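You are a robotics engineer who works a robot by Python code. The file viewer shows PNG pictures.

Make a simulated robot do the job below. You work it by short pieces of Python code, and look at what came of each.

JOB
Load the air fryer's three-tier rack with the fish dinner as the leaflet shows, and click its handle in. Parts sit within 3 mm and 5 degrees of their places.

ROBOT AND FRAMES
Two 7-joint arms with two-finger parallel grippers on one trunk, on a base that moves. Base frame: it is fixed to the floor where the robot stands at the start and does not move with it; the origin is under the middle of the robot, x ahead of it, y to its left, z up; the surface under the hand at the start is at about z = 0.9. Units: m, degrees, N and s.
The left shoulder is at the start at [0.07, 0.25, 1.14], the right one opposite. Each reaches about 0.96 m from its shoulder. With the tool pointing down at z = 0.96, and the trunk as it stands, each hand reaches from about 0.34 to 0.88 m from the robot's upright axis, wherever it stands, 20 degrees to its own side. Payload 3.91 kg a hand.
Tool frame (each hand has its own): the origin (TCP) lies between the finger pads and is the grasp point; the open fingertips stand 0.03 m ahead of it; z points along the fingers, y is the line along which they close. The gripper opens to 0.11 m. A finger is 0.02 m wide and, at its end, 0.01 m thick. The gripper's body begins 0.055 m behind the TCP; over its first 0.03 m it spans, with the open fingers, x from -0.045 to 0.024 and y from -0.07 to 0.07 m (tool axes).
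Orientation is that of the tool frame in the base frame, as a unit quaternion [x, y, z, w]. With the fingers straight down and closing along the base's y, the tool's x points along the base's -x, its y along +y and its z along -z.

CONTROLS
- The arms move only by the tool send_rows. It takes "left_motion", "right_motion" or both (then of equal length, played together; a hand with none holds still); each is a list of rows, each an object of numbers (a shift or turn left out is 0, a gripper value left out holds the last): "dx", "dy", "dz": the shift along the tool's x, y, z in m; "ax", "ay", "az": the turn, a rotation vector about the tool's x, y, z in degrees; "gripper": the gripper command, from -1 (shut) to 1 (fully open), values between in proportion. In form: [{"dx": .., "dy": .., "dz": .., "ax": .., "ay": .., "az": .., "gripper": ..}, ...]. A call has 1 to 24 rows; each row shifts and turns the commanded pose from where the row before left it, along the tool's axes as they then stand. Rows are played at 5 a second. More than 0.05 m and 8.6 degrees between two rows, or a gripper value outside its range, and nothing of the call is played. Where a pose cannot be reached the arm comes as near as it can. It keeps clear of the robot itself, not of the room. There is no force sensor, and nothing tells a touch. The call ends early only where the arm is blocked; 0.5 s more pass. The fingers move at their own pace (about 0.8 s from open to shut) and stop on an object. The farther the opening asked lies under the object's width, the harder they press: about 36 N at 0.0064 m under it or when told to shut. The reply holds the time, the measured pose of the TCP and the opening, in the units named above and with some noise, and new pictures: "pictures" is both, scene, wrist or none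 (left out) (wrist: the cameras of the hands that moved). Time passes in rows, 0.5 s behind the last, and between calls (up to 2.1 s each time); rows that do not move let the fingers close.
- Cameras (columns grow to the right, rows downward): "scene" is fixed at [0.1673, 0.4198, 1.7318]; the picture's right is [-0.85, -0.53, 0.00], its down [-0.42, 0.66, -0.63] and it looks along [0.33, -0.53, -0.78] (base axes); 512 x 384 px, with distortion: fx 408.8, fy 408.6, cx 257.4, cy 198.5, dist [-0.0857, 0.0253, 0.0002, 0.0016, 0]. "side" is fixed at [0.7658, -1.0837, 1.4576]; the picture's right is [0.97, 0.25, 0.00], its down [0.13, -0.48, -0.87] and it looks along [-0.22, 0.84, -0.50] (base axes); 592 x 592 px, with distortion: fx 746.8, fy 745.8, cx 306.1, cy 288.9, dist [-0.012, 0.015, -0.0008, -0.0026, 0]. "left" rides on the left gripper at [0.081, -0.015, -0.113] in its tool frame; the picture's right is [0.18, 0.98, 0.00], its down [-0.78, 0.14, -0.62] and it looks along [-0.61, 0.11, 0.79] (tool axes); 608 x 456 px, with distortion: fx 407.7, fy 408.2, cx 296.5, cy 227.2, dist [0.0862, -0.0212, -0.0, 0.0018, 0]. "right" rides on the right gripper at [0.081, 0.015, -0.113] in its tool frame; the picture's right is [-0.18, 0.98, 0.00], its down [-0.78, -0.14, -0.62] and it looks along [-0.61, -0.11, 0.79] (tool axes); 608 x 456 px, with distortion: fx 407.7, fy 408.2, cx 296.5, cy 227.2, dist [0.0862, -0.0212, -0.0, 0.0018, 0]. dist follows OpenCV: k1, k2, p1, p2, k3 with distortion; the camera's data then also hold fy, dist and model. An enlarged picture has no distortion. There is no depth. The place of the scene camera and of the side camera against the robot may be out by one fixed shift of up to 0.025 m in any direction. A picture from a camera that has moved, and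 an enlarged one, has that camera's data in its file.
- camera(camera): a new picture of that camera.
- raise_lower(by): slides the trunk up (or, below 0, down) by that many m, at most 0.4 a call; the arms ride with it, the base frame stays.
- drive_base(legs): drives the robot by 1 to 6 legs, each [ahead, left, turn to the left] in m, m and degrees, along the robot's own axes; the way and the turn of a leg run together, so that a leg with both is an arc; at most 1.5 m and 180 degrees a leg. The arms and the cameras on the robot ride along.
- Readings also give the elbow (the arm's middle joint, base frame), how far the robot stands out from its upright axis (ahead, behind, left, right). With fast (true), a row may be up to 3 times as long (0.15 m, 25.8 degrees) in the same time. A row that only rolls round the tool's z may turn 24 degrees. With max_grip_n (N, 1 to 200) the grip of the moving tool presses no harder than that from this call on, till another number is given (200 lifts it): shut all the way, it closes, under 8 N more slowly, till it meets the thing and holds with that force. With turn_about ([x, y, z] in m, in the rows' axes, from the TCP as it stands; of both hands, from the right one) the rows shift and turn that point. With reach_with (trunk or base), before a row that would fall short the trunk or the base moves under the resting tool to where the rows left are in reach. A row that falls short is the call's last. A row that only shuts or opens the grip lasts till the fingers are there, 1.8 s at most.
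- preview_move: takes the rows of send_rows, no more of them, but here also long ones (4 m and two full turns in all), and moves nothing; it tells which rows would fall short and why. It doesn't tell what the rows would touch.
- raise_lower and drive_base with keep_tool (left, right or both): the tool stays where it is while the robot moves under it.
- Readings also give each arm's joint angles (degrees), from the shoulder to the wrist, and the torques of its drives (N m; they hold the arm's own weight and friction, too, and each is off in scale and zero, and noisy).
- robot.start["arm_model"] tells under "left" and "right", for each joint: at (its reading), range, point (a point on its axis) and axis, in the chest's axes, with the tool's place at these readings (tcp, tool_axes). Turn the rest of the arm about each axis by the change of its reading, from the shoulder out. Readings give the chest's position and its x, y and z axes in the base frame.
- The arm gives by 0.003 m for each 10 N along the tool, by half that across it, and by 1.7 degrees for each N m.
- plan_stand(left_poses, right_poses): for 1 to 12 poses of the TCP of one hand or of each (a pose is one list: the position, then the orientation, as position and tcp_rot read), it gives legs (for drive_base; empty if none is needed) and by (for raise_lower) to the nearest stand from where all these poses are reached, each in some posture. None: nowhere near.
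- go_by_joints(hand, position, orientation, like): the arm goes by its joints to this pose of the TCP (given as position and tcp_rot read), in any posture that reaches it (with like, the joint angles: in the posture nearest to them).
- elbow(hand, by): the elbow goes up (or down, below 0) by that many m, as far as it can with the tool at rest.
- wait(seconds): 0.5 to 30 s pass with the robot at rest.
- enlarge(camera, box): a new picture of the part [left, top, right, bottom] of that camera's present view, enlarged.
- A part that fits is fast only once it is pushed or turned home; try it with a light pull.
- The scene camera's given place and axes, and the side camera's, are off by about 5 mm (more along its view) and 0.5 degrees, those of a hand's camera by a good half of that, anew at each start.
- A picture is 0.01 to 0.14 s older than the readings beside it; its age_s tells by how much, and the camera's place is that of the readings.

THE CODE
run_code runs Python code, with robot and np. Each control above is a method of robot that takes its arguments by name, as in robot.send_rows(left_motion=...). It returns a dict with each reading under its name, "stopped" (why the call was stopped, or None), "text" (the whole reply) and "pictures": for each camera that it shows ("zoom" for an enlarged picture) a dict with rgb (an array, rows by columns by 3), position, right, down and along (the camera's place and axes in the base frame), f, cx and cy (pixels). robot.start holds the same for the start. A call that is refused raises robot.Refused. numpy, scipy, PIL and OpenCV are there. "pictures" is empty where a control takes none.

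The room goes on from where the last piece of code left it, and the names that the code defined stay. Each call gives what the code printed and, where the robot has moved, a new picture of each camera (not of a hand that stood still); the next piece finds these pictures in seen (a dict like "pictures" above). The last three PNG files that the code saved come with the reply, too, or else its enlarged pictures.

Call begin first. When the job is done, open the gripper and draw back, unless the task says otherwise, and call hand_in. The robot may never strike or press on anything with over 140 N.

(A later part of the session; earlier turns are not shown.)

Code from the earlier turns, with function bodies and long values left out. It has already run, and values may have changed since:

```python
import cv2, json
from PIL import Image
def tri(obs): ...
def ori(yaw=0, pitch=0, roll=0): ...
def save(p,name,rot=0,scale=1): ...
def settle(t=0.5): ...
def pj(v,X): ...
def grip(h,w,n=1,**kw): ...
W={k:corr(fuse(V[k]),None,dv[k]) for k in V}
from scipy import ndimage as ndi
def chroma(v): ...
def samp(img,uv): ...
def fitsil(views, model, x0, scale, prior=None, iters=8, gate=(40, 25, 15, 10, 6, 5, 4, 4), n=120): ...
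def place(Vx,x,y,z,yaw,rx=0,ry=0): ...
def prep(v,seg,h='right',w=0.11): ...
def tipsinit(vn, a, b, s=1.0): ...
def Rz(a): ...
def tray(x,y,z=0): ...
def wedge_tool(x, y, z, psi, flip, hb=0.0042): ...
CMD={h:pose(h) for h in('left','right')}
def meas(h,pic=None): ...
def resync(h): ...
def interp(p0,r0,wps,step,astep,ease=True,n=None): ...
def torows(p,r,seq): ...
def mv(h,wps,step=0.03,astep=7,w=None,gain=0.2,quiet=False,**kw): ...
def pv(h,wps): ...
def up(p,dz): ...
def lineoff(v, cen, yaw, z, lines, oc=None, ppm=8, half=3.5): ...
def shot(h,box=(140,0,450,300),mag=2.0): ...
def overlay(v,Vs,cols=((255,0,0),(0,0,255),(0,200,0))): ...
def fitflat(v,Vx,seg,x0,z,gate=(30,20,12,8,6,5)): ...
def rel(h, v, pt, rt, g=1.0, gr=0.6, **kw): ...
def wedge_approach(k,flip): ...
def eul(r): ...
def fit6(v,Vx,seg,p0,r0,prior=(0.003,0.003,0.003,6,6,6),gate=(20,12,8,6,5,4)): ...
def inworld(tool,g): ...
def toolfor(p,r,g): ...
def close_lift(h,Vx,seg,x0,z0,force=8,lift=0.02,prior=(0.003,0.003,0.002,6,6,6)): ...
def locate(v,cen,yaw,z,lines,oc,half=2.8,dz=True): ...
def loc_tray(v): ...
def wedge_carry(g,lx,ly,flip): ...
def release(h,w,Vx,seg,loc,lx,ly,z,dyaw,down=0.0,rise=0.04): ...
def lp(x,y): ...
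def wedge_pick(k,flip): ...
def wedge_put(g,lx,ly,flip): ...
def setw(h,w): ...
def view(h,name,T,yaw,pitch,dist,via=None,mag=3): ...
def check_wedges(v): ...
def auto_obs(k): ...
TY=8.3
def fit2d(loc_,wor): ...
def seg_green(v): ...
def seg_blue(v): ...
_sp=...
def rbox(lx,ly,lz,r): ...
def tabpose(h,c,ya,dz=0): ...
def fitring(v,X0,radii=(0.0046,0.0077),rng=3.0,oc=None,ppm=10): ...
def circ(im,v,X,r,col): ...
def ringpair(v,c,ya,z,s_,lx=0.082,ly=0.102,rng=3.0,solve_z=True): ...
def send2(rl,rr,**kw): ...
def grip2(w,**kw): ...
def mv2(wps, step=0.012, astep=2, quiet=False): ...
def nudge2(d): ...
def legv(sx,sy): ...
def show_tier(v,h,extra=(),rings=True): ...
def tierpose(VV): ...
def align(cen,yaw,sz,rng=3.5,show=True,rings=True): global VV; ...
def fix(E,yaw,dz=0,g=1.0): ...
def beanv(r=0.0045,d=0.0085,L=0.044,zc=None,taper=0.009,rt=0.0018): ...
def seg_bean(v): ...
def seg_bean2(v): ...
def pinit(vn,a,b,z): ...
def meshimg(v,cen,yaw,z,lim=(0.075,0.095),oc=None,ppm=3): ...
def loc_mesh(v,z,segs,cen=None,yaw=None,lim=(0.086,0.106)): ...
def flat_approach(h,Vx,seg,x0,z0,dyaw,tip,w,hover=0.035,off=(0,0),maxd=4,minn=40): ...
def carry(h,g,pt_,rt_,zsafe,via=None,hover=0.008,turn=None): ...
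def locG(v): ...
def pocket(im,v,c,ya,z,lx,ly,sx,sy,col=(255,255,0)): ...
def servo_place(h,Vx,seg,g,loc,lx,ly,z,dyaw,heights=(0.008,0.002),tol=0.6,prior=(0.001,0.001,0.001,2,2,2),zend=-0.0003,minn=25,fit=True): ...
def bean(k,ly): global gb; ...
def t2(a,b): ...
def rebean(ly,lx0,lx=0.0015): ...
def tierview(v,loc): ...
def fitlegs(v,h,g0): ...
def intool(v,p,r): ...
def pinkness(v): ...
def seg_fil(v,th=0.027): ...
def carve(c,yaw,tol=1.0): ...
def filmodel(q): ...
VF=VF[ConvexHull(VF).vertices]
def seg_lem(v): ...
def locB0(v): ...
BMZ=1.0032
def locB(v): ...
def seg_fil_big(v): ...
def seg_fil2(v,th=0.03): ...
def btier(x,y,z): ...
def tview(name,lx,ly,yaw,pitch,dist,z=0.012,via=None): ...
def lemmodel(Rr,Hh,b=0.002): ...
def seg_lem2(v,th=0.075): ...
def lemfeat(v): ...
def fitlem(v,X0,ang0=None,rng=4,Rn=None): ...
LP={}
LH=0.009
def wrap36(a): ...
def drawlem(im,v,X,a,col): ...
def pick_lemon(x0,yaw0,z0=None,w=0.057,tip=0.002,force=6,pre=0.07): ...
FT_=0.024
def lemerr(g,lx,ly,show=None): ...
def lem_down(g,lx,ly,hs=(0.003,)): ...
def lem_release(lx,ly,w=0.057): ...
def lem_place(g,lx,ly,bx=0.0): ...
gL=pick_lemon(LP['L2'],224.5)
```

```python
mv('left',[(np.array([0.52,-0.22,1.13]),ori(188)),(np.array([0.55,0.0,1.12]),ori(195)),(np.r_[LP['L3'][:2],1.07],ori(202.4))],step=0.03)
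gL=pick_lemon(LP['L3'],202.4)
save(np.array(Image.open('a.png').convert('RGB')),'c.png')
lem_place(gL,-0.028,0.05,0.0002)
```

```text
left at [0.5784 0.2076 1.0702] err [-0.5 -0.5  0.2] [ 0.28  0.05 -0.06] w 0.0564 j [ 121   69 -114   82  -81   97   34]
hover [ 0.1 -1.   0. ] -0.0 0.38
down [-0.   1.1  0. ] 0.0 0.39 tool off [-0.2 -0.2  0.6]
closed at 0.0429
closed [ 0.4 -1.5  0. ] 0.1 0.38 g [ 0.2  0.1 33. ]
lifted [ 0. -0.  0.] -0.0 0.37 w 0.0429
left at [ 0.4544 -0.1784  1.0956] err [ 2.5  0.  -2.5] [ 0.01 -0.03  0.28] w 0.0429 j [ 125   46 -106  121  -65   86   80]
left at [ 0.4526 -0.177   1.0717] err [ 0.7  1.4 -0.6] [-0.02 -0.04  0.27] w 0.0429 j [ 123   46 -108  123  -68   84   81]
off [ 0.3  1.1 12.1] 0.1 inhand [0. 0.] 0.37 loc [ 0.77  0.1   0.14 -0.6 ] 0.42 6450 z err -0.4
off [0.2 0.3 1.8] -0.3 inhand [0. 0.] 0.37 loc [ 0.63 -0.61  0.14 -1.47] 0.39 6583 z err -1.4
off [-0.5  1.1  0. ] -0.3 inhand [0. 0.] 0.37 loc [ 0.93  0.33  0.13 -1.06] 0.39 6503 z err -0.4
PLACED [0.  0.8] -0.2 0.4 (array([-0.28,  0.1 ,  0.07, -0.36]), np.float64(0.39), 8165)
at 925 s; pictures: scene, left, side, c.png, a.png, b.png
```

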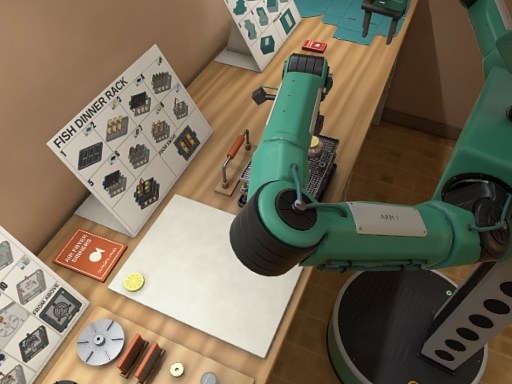

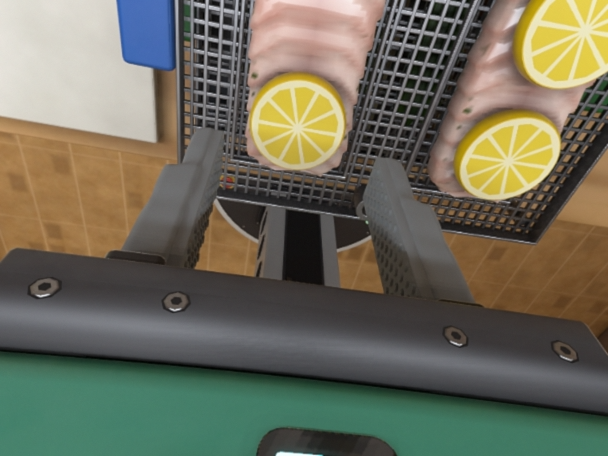

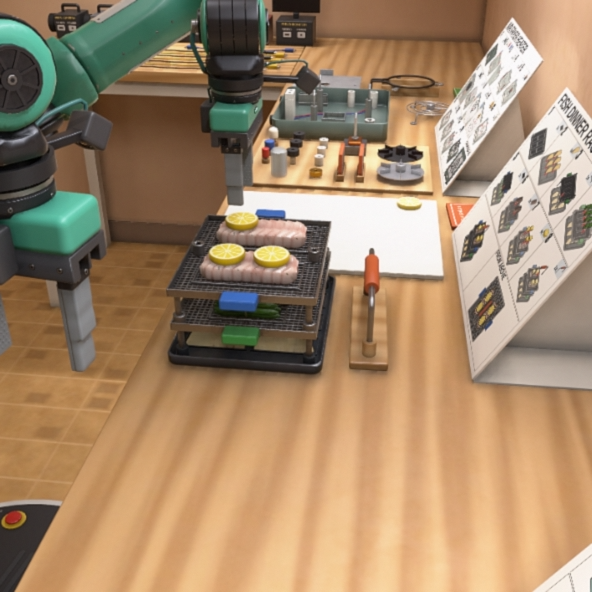

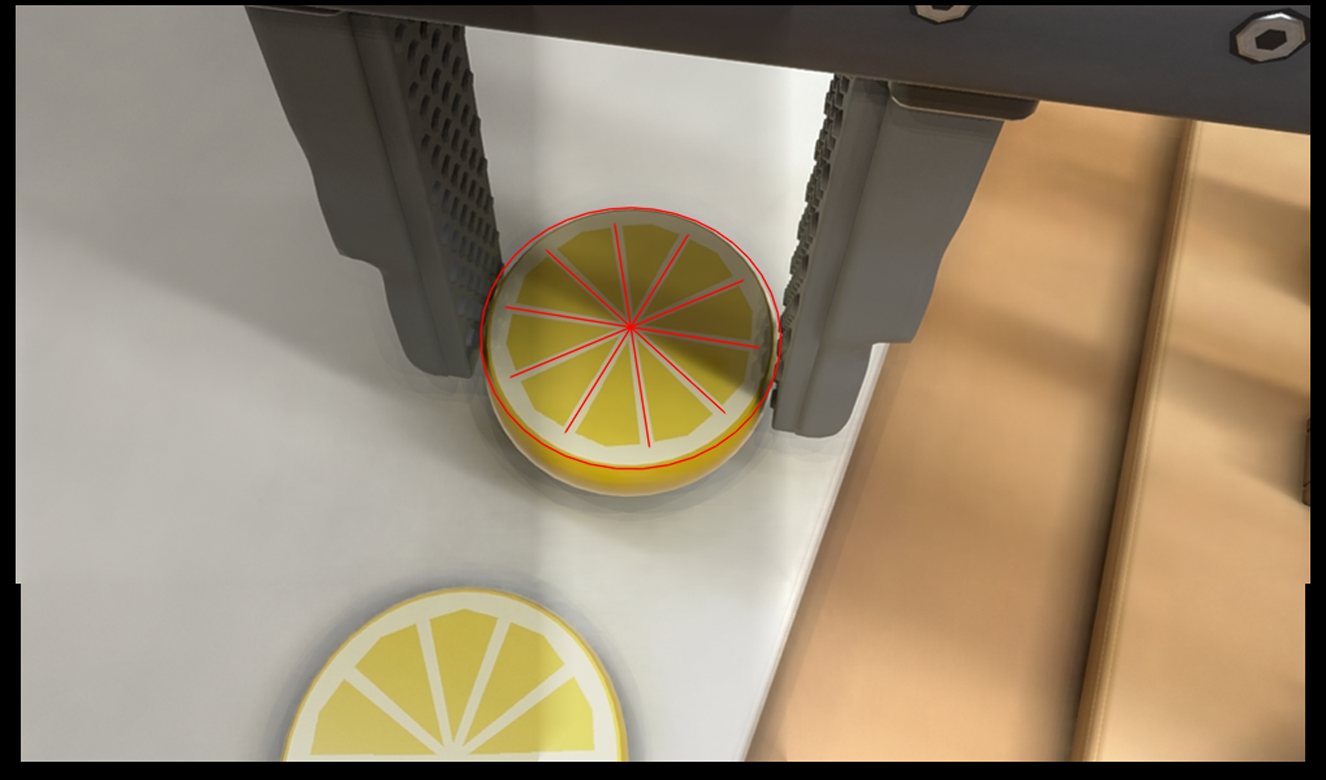

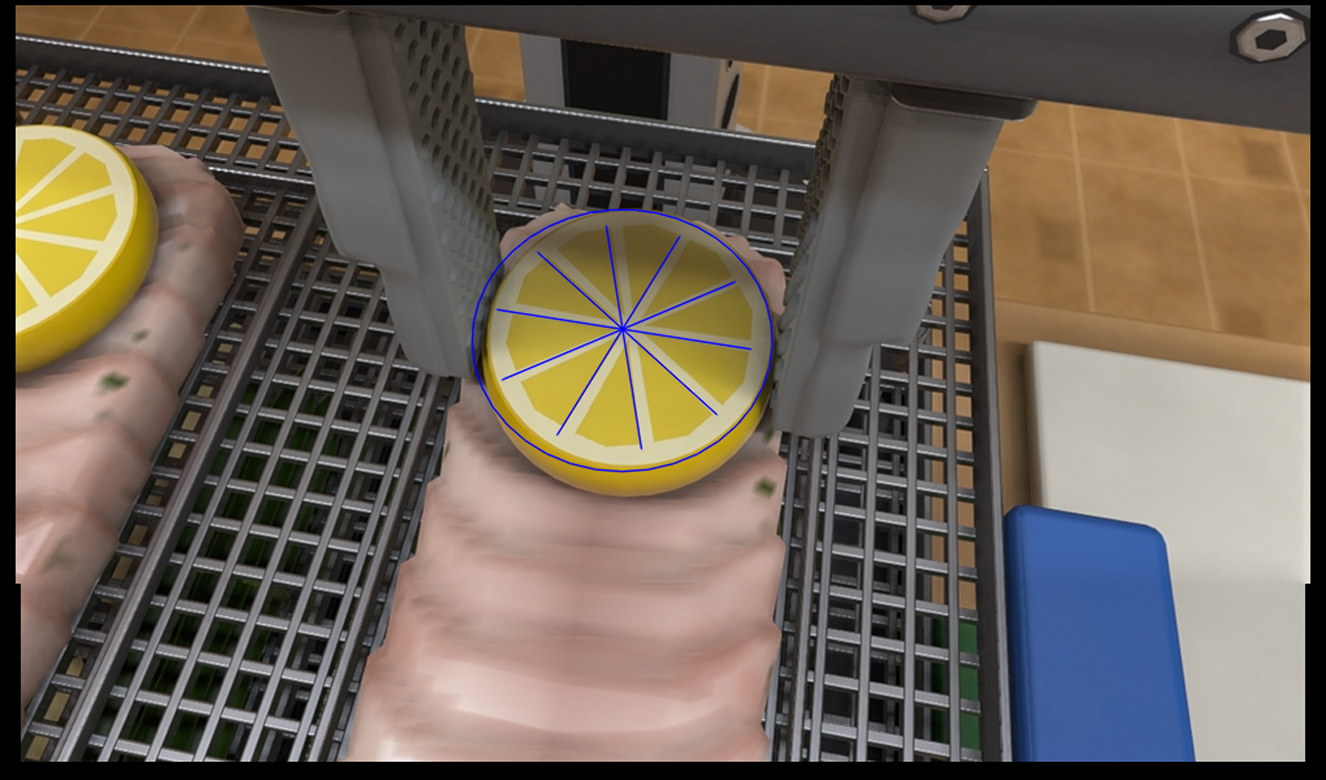

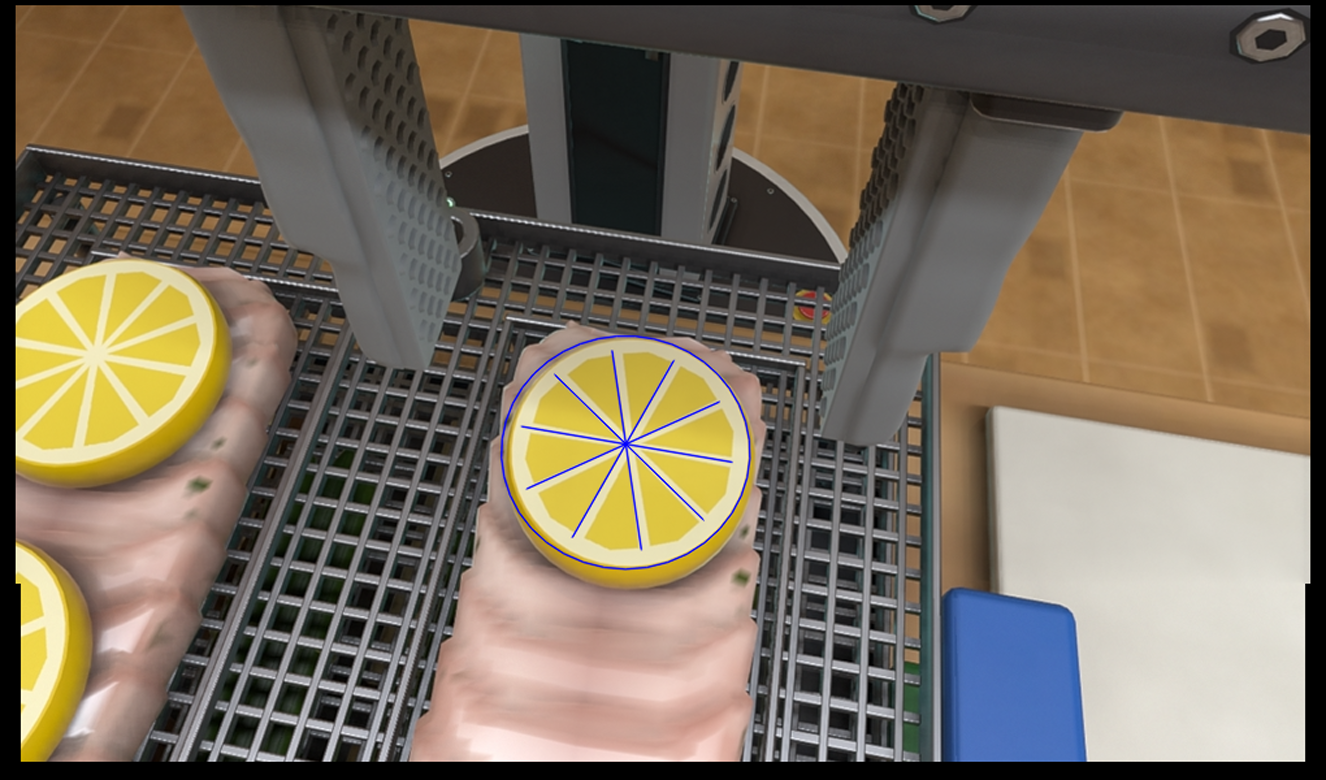

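```python
mv('left',[(np.array([0.47,-0.14,1.13]),ori(188)),(np.array([0.56,0.05,1.12]),ori(182)),(np.r_[LP['L4'][:2],1.07],ori(177.3))],step=0.03)
gL=pick_lemon(LP['L4'],177.3)
save(np.array(Image.open('a.png').convert('RGB')),'c.png')
lem_place(gL,0.028,0.05,0.0002)
```

```text
left at [0.6365 0.2193 1.0701] err [-1.   1.3  0.1] [-0.17  0.12 -0.1 ] w 0.0571 j [ 115   61 -111   68  -79   95    2]
hover [-0.1  0.1  0. ] 0.2 0.37
down [ 0.5 -0.3  0. ] -0.0 0.39 tool off [-0.2 -0.1 -1.2]
down [ 0.5 -0.3  0. ] -0.0 0.39 tool off [-0.2 -0.1 -1.1]
down [0.9 0.1 0. ] 0.0 0.39 tool off [-0.3 -0.1 -0.9]
closed at 0.0427
closed [-1.5 -0.7  0. ] -0.2 0.37 g [-0.3  0.1 32.3]
lifted [-0. -0.  0.] 0.0 0.37 w 0.0427
left at [ 0.5083 -0.1706  1.0921] err [ 0.4 -0.6 -5.2] [ 0.08 -0.3   0.1 ] w 0.0427 j [ 121   44 -106  113  -68   88   74]
left at [ 0.5074 -0.1697  1.0689] err [-0.4  0.3 -2.6] [ 0.09 -0.21  0.1 ] w 0.0427 j [ 120   44 -108  114  -70   85   74]
off [-0.2  0.2 10.4] 0.1 inhand [0.1 0. ] 0.34 loc [-0.09  0.2   0.01 -0.73] 0.4 7497 z err -1.8
off [ 0.1 -1.4  1. ] 0.2 inhand [0.1 0. ] 0.34 loc [ 0.44 -0.34 -0.03 -0.6 ] 0.38 7328 z err -2.8
off [0.1 0.4 1.4] 0.1 inhand [0.1 0. ] 0.34 loc [ 0.93  0.32  0.01 -0.28] 0.39 7107 z err -2.5
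off [-0.3  0.1  0.2] 0.1 inhand [0.1 0. ] 0.34 loc [ 1.24  1.45  0.   -1.18] 0.38 6976 z err -2.6
PLACED [-0.1  0.2] 0.1 0.4 (array([ 0.04, -0.25,  0.06, -0.01]), np.float64(0.37), 11218)
at 958 s; pictures: scene, left, side, c.png, a.png, b.png
```

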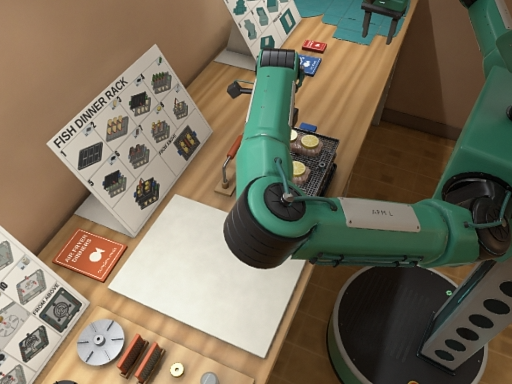

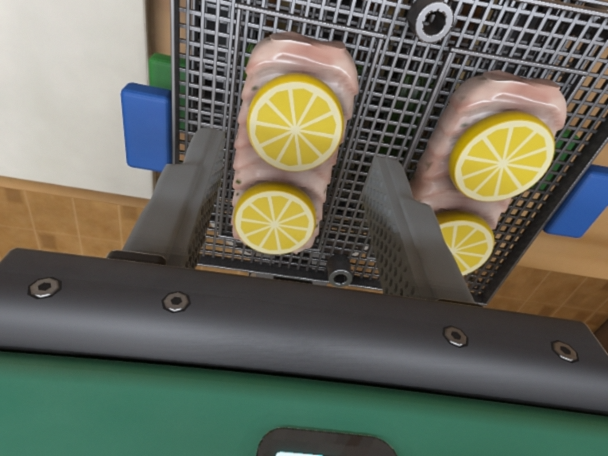

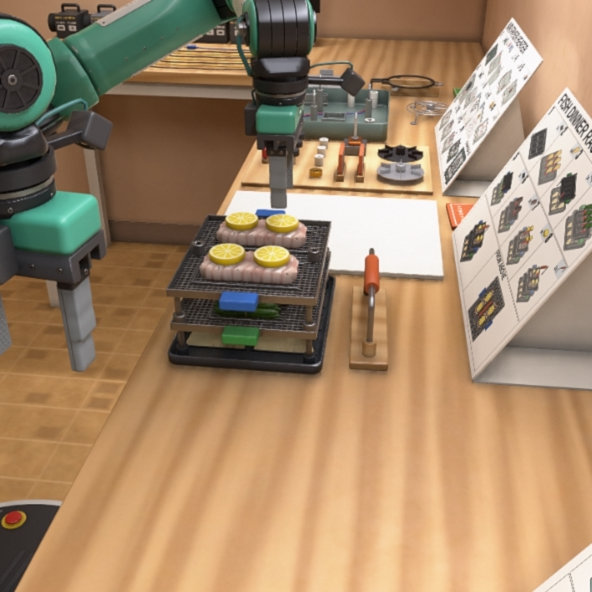

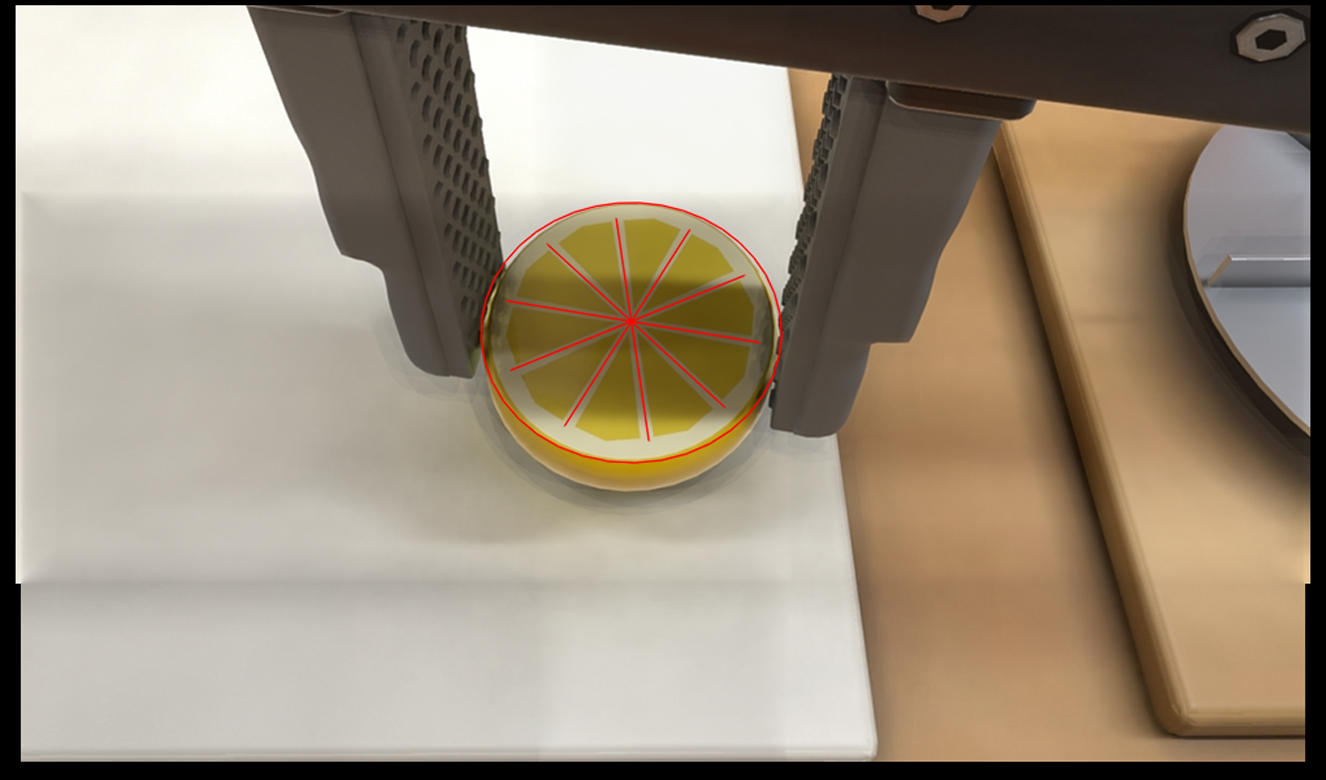

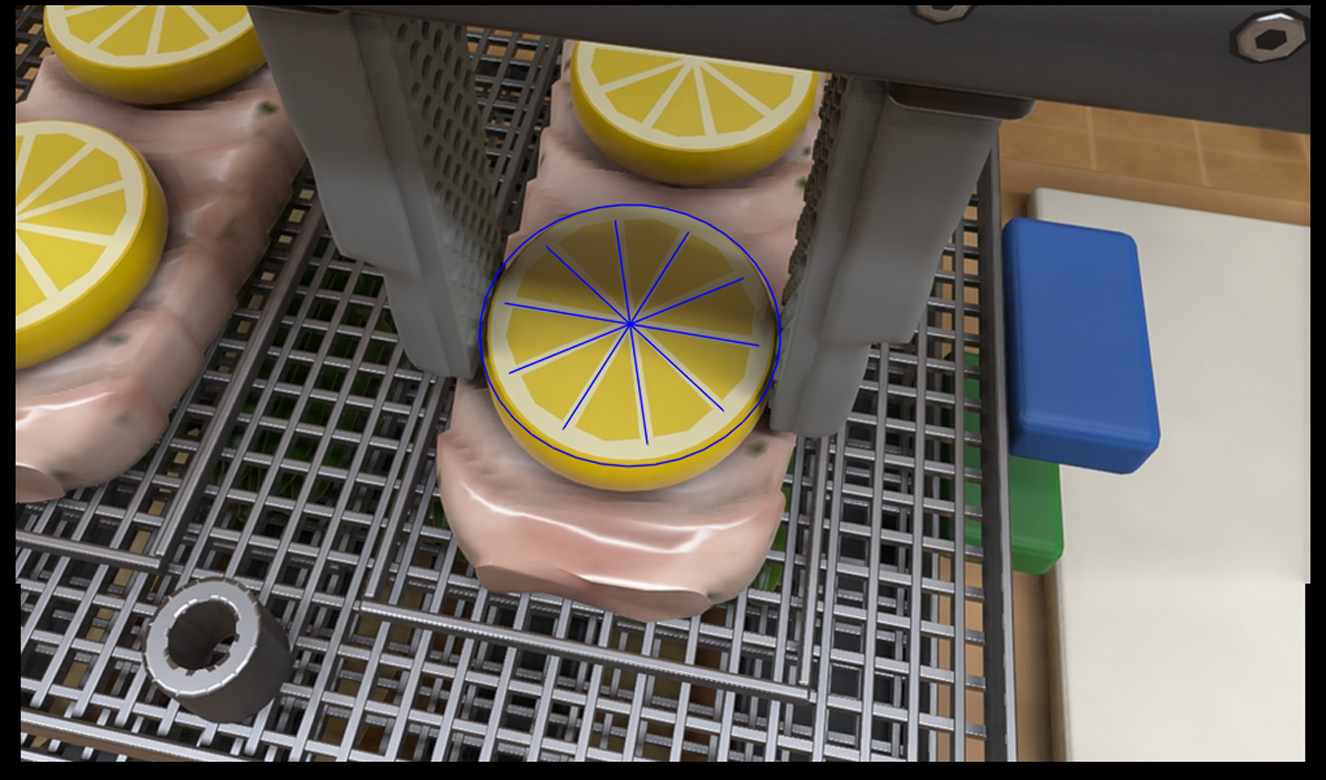

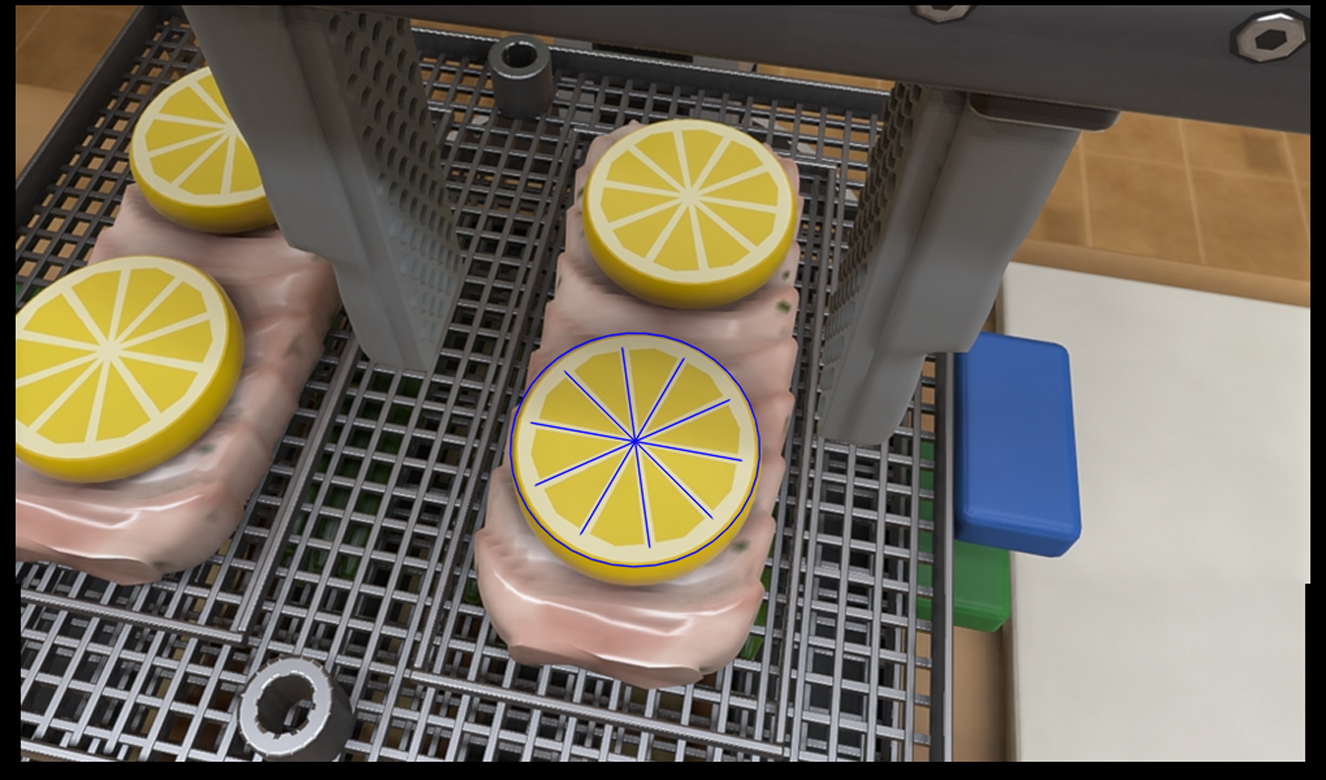

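```python
mv('left',(up(CMD['left'][0],0.06),None),quiet=True); resync('left')
setw('left',0.11)
TV={}
tview('u1',0,0.02,278,-12,0.31,z=0.03); tview('u2',0,-0.02,98,-12,0.31,z=0.03,via=[(btier(0,0,1.2),ori(188))]); tview('u3',-0.01,0,8,-10,0.31,z=0.03)
def checkall(names):
    for sx in(1,-1):
        for sy in(1,-1):
            T=tray(sx*0.028,sy*0.05,BMZ+FT_+LH); obs=[];an=[]
            for n in names:
                X,a,s=fitlem(TV[n],T,TY,rng=3.2)
                if s>0.15: obs.append((TV[n],pj(TV[n],X[None])[0])); an.append(round(wrap36(a-TY),1))
            X,res=tri(obs); print('lemon',sx,sy,np.round(Rz(-TY).apply(X-T)*1000,1),an,res)
    VS=[]
    for n in names:
        v,sf_,oc=prep(TV[n],seg_fil2,'left',0.11); oc=oc|(cv2.dilate(seg_lem(v).astype(np.uint8),np.ones((21,21),np.uint8))>0); VS.append((v,sf_,oc))
    for s_ in(1,-1):
        x0=np.r_[tray(0,s_*0.05,0)[:2],TY]
        x,info=fitsil(VS,lambda x:place(VF,x[0],x[1],BMZ+x[3],x[2]),np.r_[x0,0],[1e-3,1e-3,1,1e-3],gate=(12,10,8,6,5)); print('fillet',s_,np.round(Rz(-TY).apply(np.r_[x[:2]-x0[:2],0])*1000,1)[:2],round(x[2]-TY,1),round(x[3]*1000,1),info)
checkall(list(TV))
for n,f in zip(TV,('a.png','b.png','c.png')): save(TV[n],f,2,0.8)
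```

```text
left at [ 0.478  -0.2058  1.2094] err [ 0.4 -1.4 -0.6] [ 0.05  0.02 -0.06] w 0.1096 j [ 143   30 -117  105  -50   95  160]
(array([ 1.13, -0.13,  0.01,  0.08]), np.float64(0.44), 19007)
left at [ 0.4967 -0.2431  1.2106] err [ 0.4 -0.1  0.6] [-0.05  0.07 -0.07] w 0.1096 j [115  39 -82 106 -62  95  -9]
(array([-0.25, -0.38, -0.02,  0.35]), np.float64(0.44), 18151)
left at [ 0.4709 -0.2322  1.2118] err [-0.5  0.3  2. ] [ 0.05  0.04 -0.2 ] w 0.1096 j [119  35 -87 102 -52 105 -99]
(array([-0.33,  0.59,  0.09,  0.1 ]), np.float64(0.39), 22029)
lemon 1 1 [-0.   0.1  0.1] [np.float64(0.2), np.float64(0.1)] [0.0002, 0.0002]
lemon 1 -1 [ 0.8 -0.2 -0.2] [np.float64(-0.3), np.float64(-0.3)] [0.0001, 0.0001]
lemon -1 1 [-0.   1.   0.1] [np.float64(-0.2), np.float64(-0.2), np.float64(-0.2)] [0.0001, 0.0001, 0.0001]
lemon -1 -1 [ 0.1 -0.3 -0.2] [np.float64(0.0), np.float64(-0.1), np.float64(0.0)] [0.0001, 0.0001, 0.0]
fillet 1 [0.4 0.2] 0.8 0.4 {'n': 221, 'of': 360, 'med': 1.39}
fillet -1 [1.1 0.1] 0.3 0.6 {'n': 216, 'of': 360, 'med': 1.83}
at 975 s; pictures: scene, left, side, a.png, b.png, c.png
```

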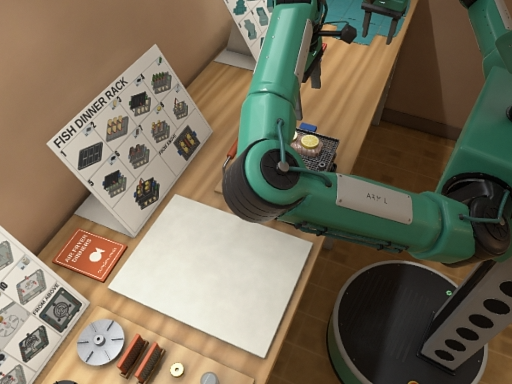

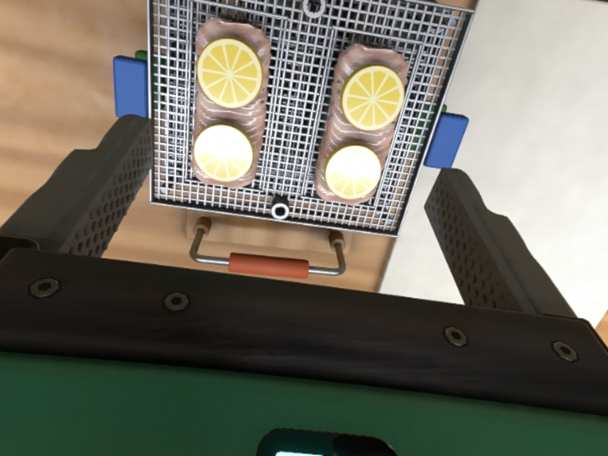

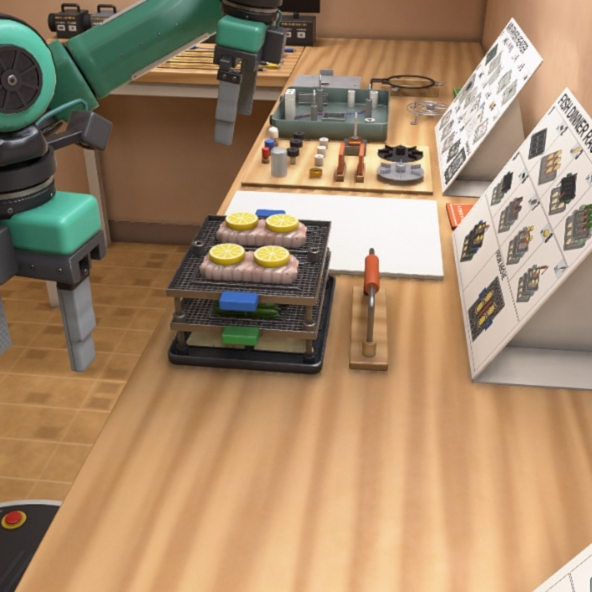

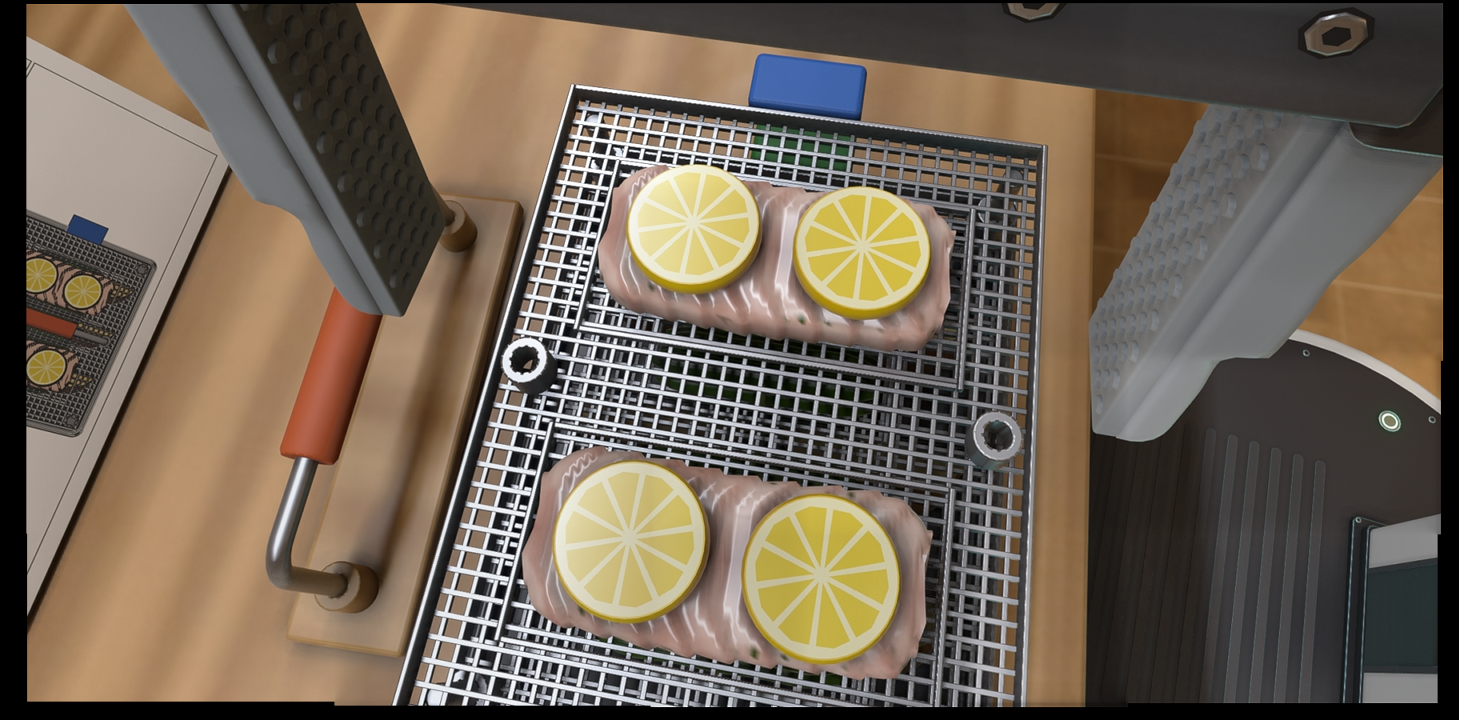

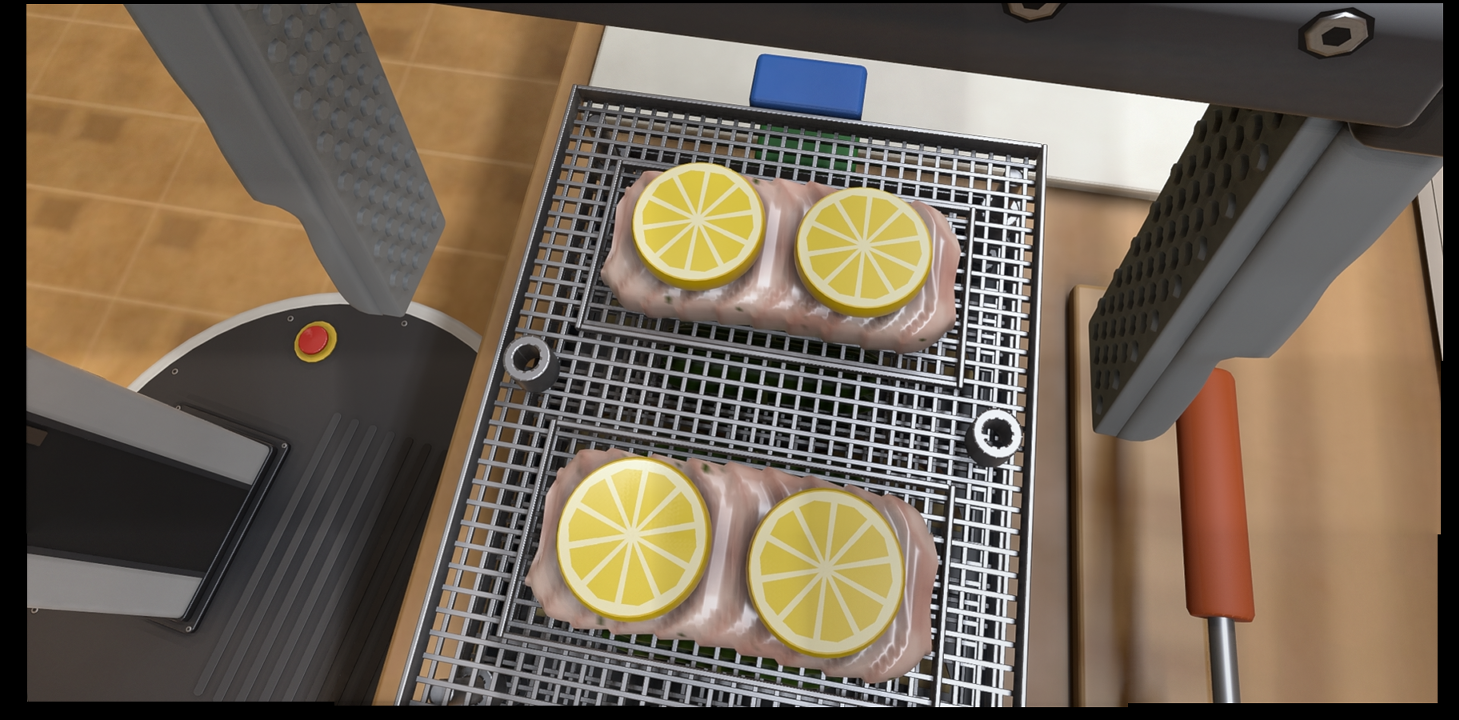

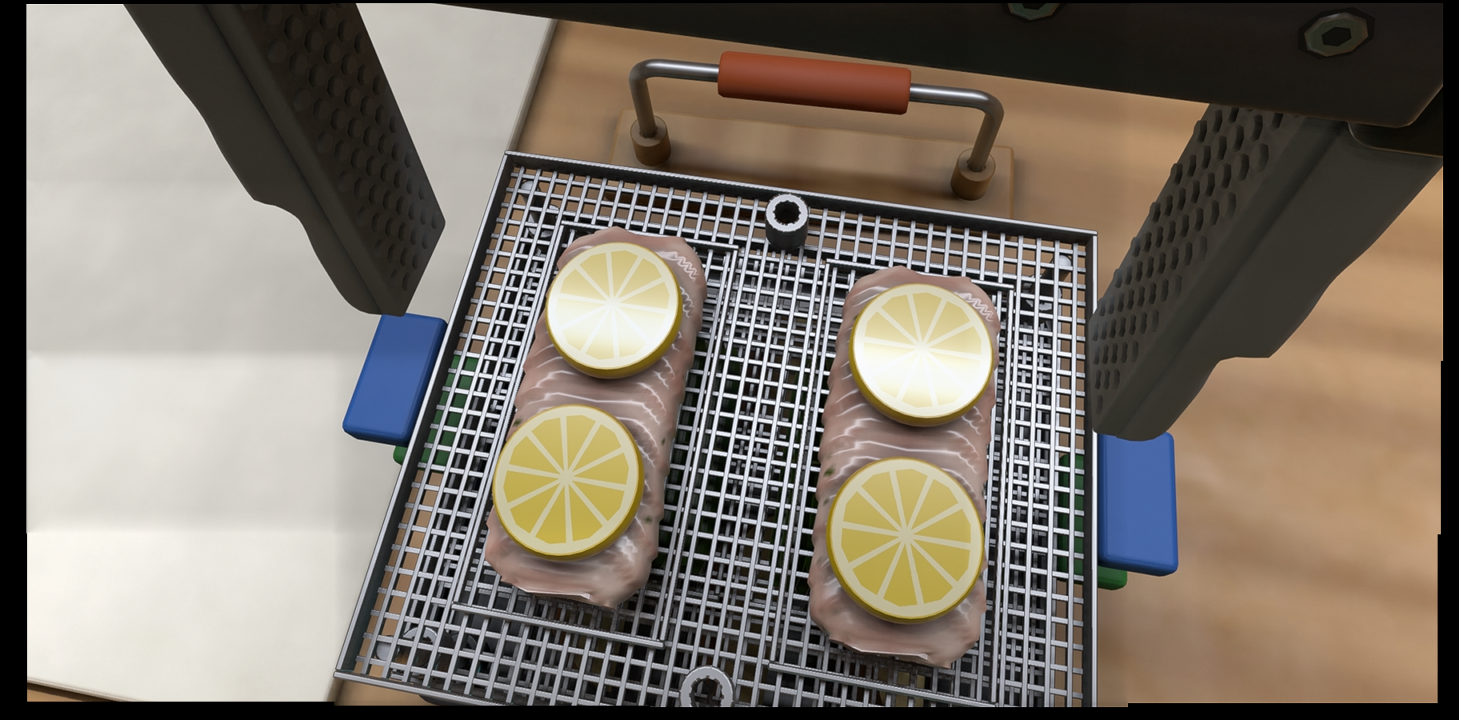

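```python
HT=(0.632,-0.21,0.965)
v=view('left','h1',HT,8,0,0.30); save(v,'a.png',2,0.8)
v=view('left','h2',HT,98,-5,0.30); save(v,'b.png',2,0.8)
v=view('left','h3',HT,188,0,0.30); save(v,'c.png',2,0.8)
```

```text
left at [ 0.6004 -0.2199  1.1276] err [ 0.6  0.5 -0.9] [-0.09  0.49 -0.3 ] w 0.1096 j [ 110   32  -92   91  -72   98 -112]
left at [ 0.641  -0.2289  1.1321] err [ 0.6 -0.9  1.2] [ 0.12 -0.21 -0.13] w 0.1096 j [ 115   30 -101   84  -67   90  -29]
left at [ 0.6649 -0.1992  1.1294] err [0.6 0.5 0.8] [-0.33 -0.09 -0.26] w 0.1096 j [ 121   27 -113   78  -62   88   53]
at 985 s; pictures: scene, left, side, a.png, b.png, c.png
```

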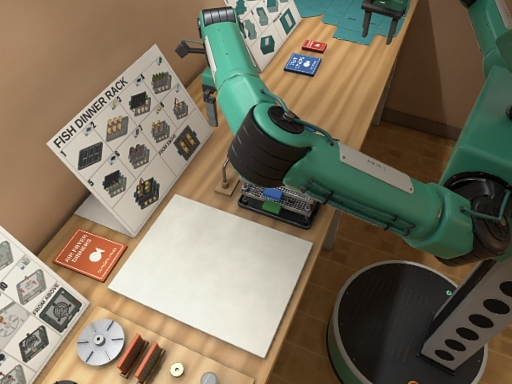

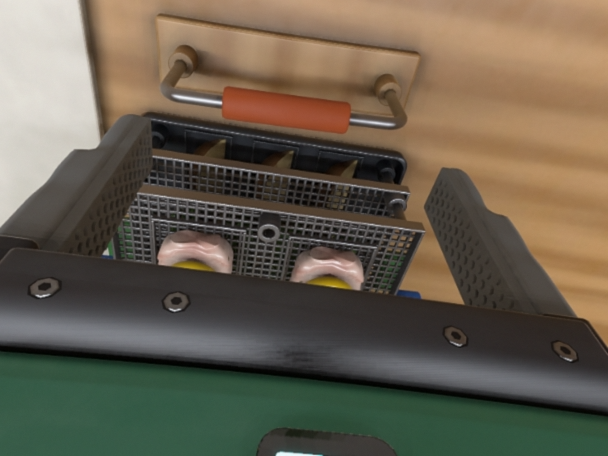

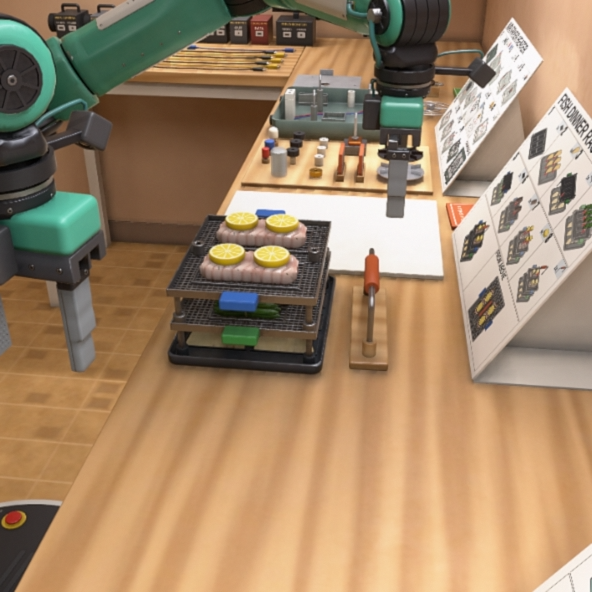

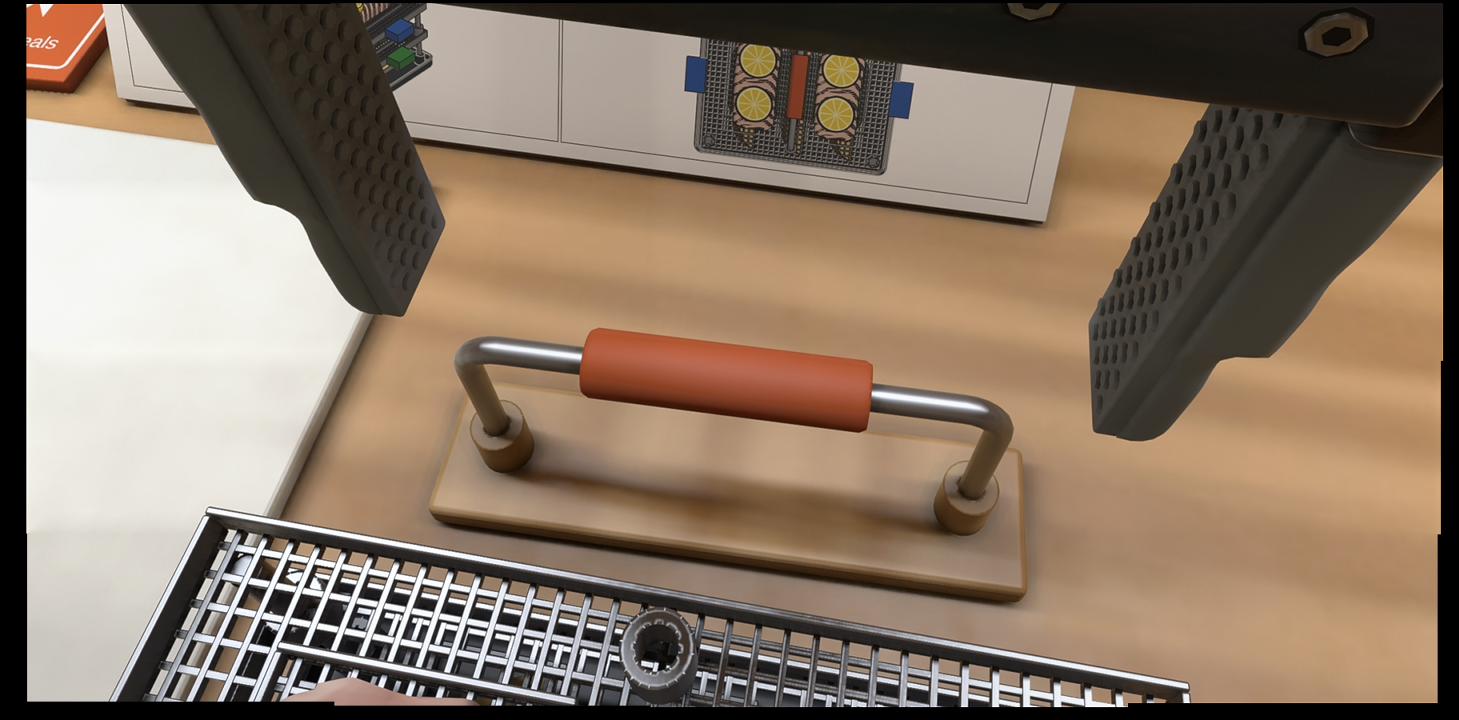

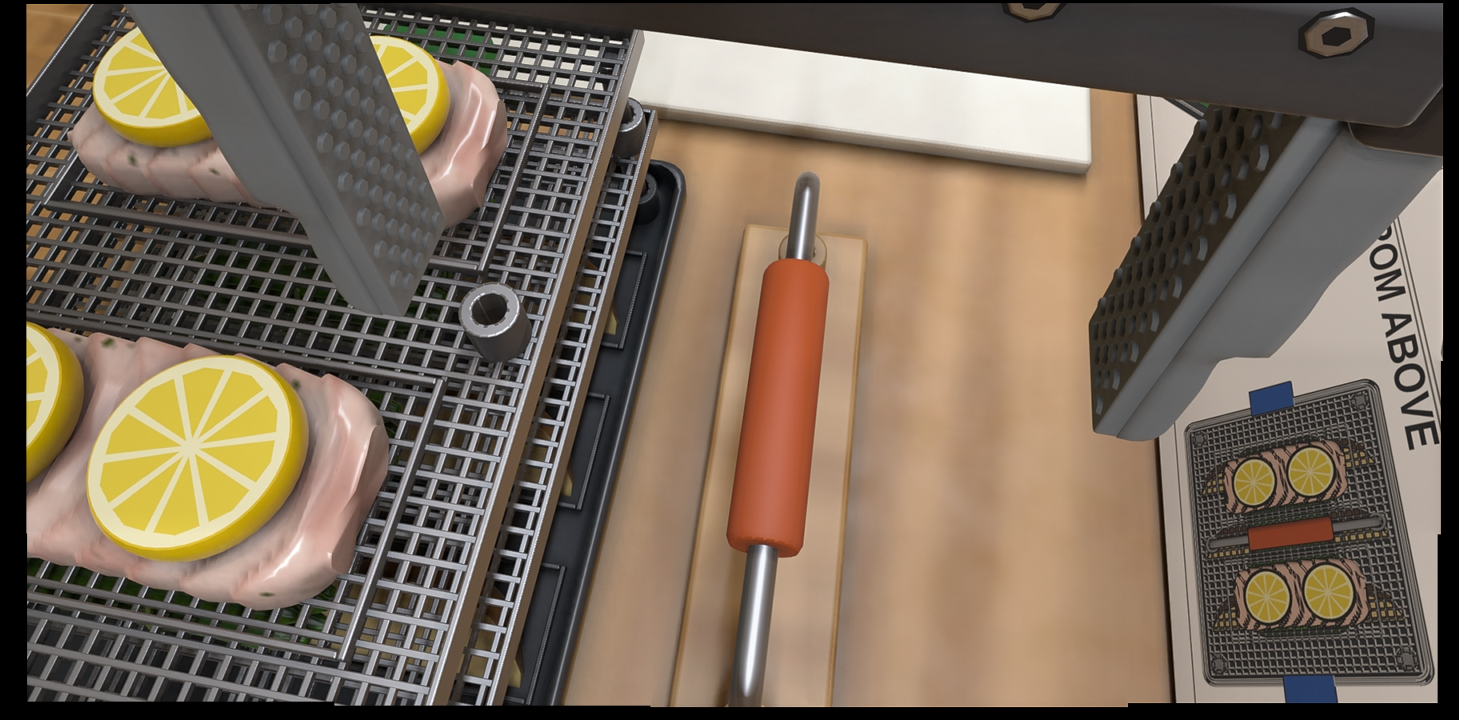

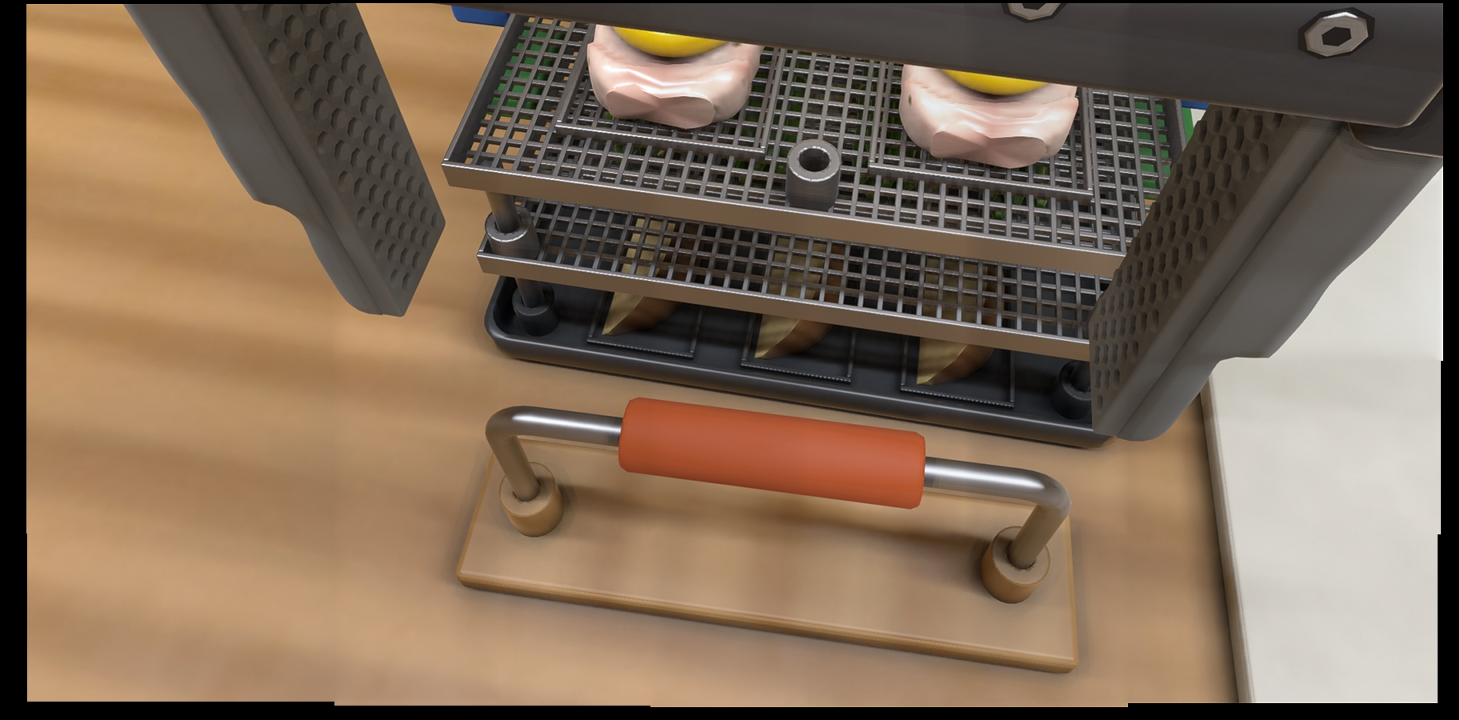

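```python
def seg_or(v):
    im=chroma(v); s=im.sum(2)+25; m=((im[...,0]-im[...,1])/s>0.19)
    return ndi.binary_fill_holes(ndi.binary_opening(m,np.ones((3,3))))
def cylx(L,r,b=0.0015):
    a=np.linspace(0,2*np.pi,40,endpoint=False); out=[]
    for t in np.linspace(0,np.pi/2,3):
        rr=r-b+b*np.sin(t); dx=L/2-b+b*np.cos(t)
        for s in(1,-1): out.append(np.c_[np.full(40,s*dx),rr*np.cos(a),rr*np.sin(a)])
    return np.vstack(out)
HN=['h1','h2','h3']
VS=[prep(W[n],seg_or,'left',0.11) for n in HN]
x,info=fitsil(VS,lambda x:place(cylx(0.08,0.01),x[0],x[1],x[2],x[3]),[0.632,-0.21,0.98,98.3],[1e-3]*3+[1],gate=(80,60,40,25,15,10,6,5))
x,info=fitsil(VS,lambda x:place(cylx(x[5],x[6]),x[0],x[1],x[2],x[3],0,x[4]),np.r_[x,0,0.08,0.01],[1e-3]*3+[1,1,1e-3,1e-3],gate=(10,8,6,5,4)); print(x,info); HG=x
def un(u,v_,sc=0.8): return (1824-1-u/sc,900-1-v_/sc)
A,ra=tri([(W['h1'],un(498,424)),(W['h3'],un(1021,553))]); B,rb=tri([(W['h1'],un(971,486)),(W['h3'],un(528,489))])
print(A,ra,B,rb,np.linalg.norm(A-B),(A+B)/2)
HC=HG[:3]; Rh=Rz(HG[3])
print(Rh.inv().apply(A-HC),Rh.inv().apply(B-HC))
def hleg(s,L=0.07,r=0.004,top=0.012): return np.vstack([r*_sp+[s*0.078,0,-top],r*_sp+[s*0.078,0,-L+r]])
for n,f in zip(HN,('a.png','b.png','c.png')):
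    im=overlay(W[n],[Rh.apply(V_)+HC for V_ in(cylx(HG[5],HG[6]),hleg(1),hleg(-1),cylx(0.13,0.004))],cols=((0,0,255),))
    for X in(A,B): circ(im,W[n],X,0.009,(0,255,0))
    save(np.rot90(im,2)[180:900,450:1450],f,0,1.3)
```

```text
[  0.6412  -0.2017   0.9881 100.2106  -0.0758   0.0798   0.0097] {'n': 328, 'of': 360, 'med': 0.65}
[ 0.627  -0.1246  0.9346] [0.0009, 0.0009] [ 0.6553 -0.2769  0.9338] [0.0009, 0.0009] 0.15491963164569136 [ 0.6412 -0.2008  0.9342]
[ 0.0784  0.0003 -0.0535] [-0.0765 -0.0005 -0.0544]
at 985 s; pictures: a.png, b.png, c.png
```

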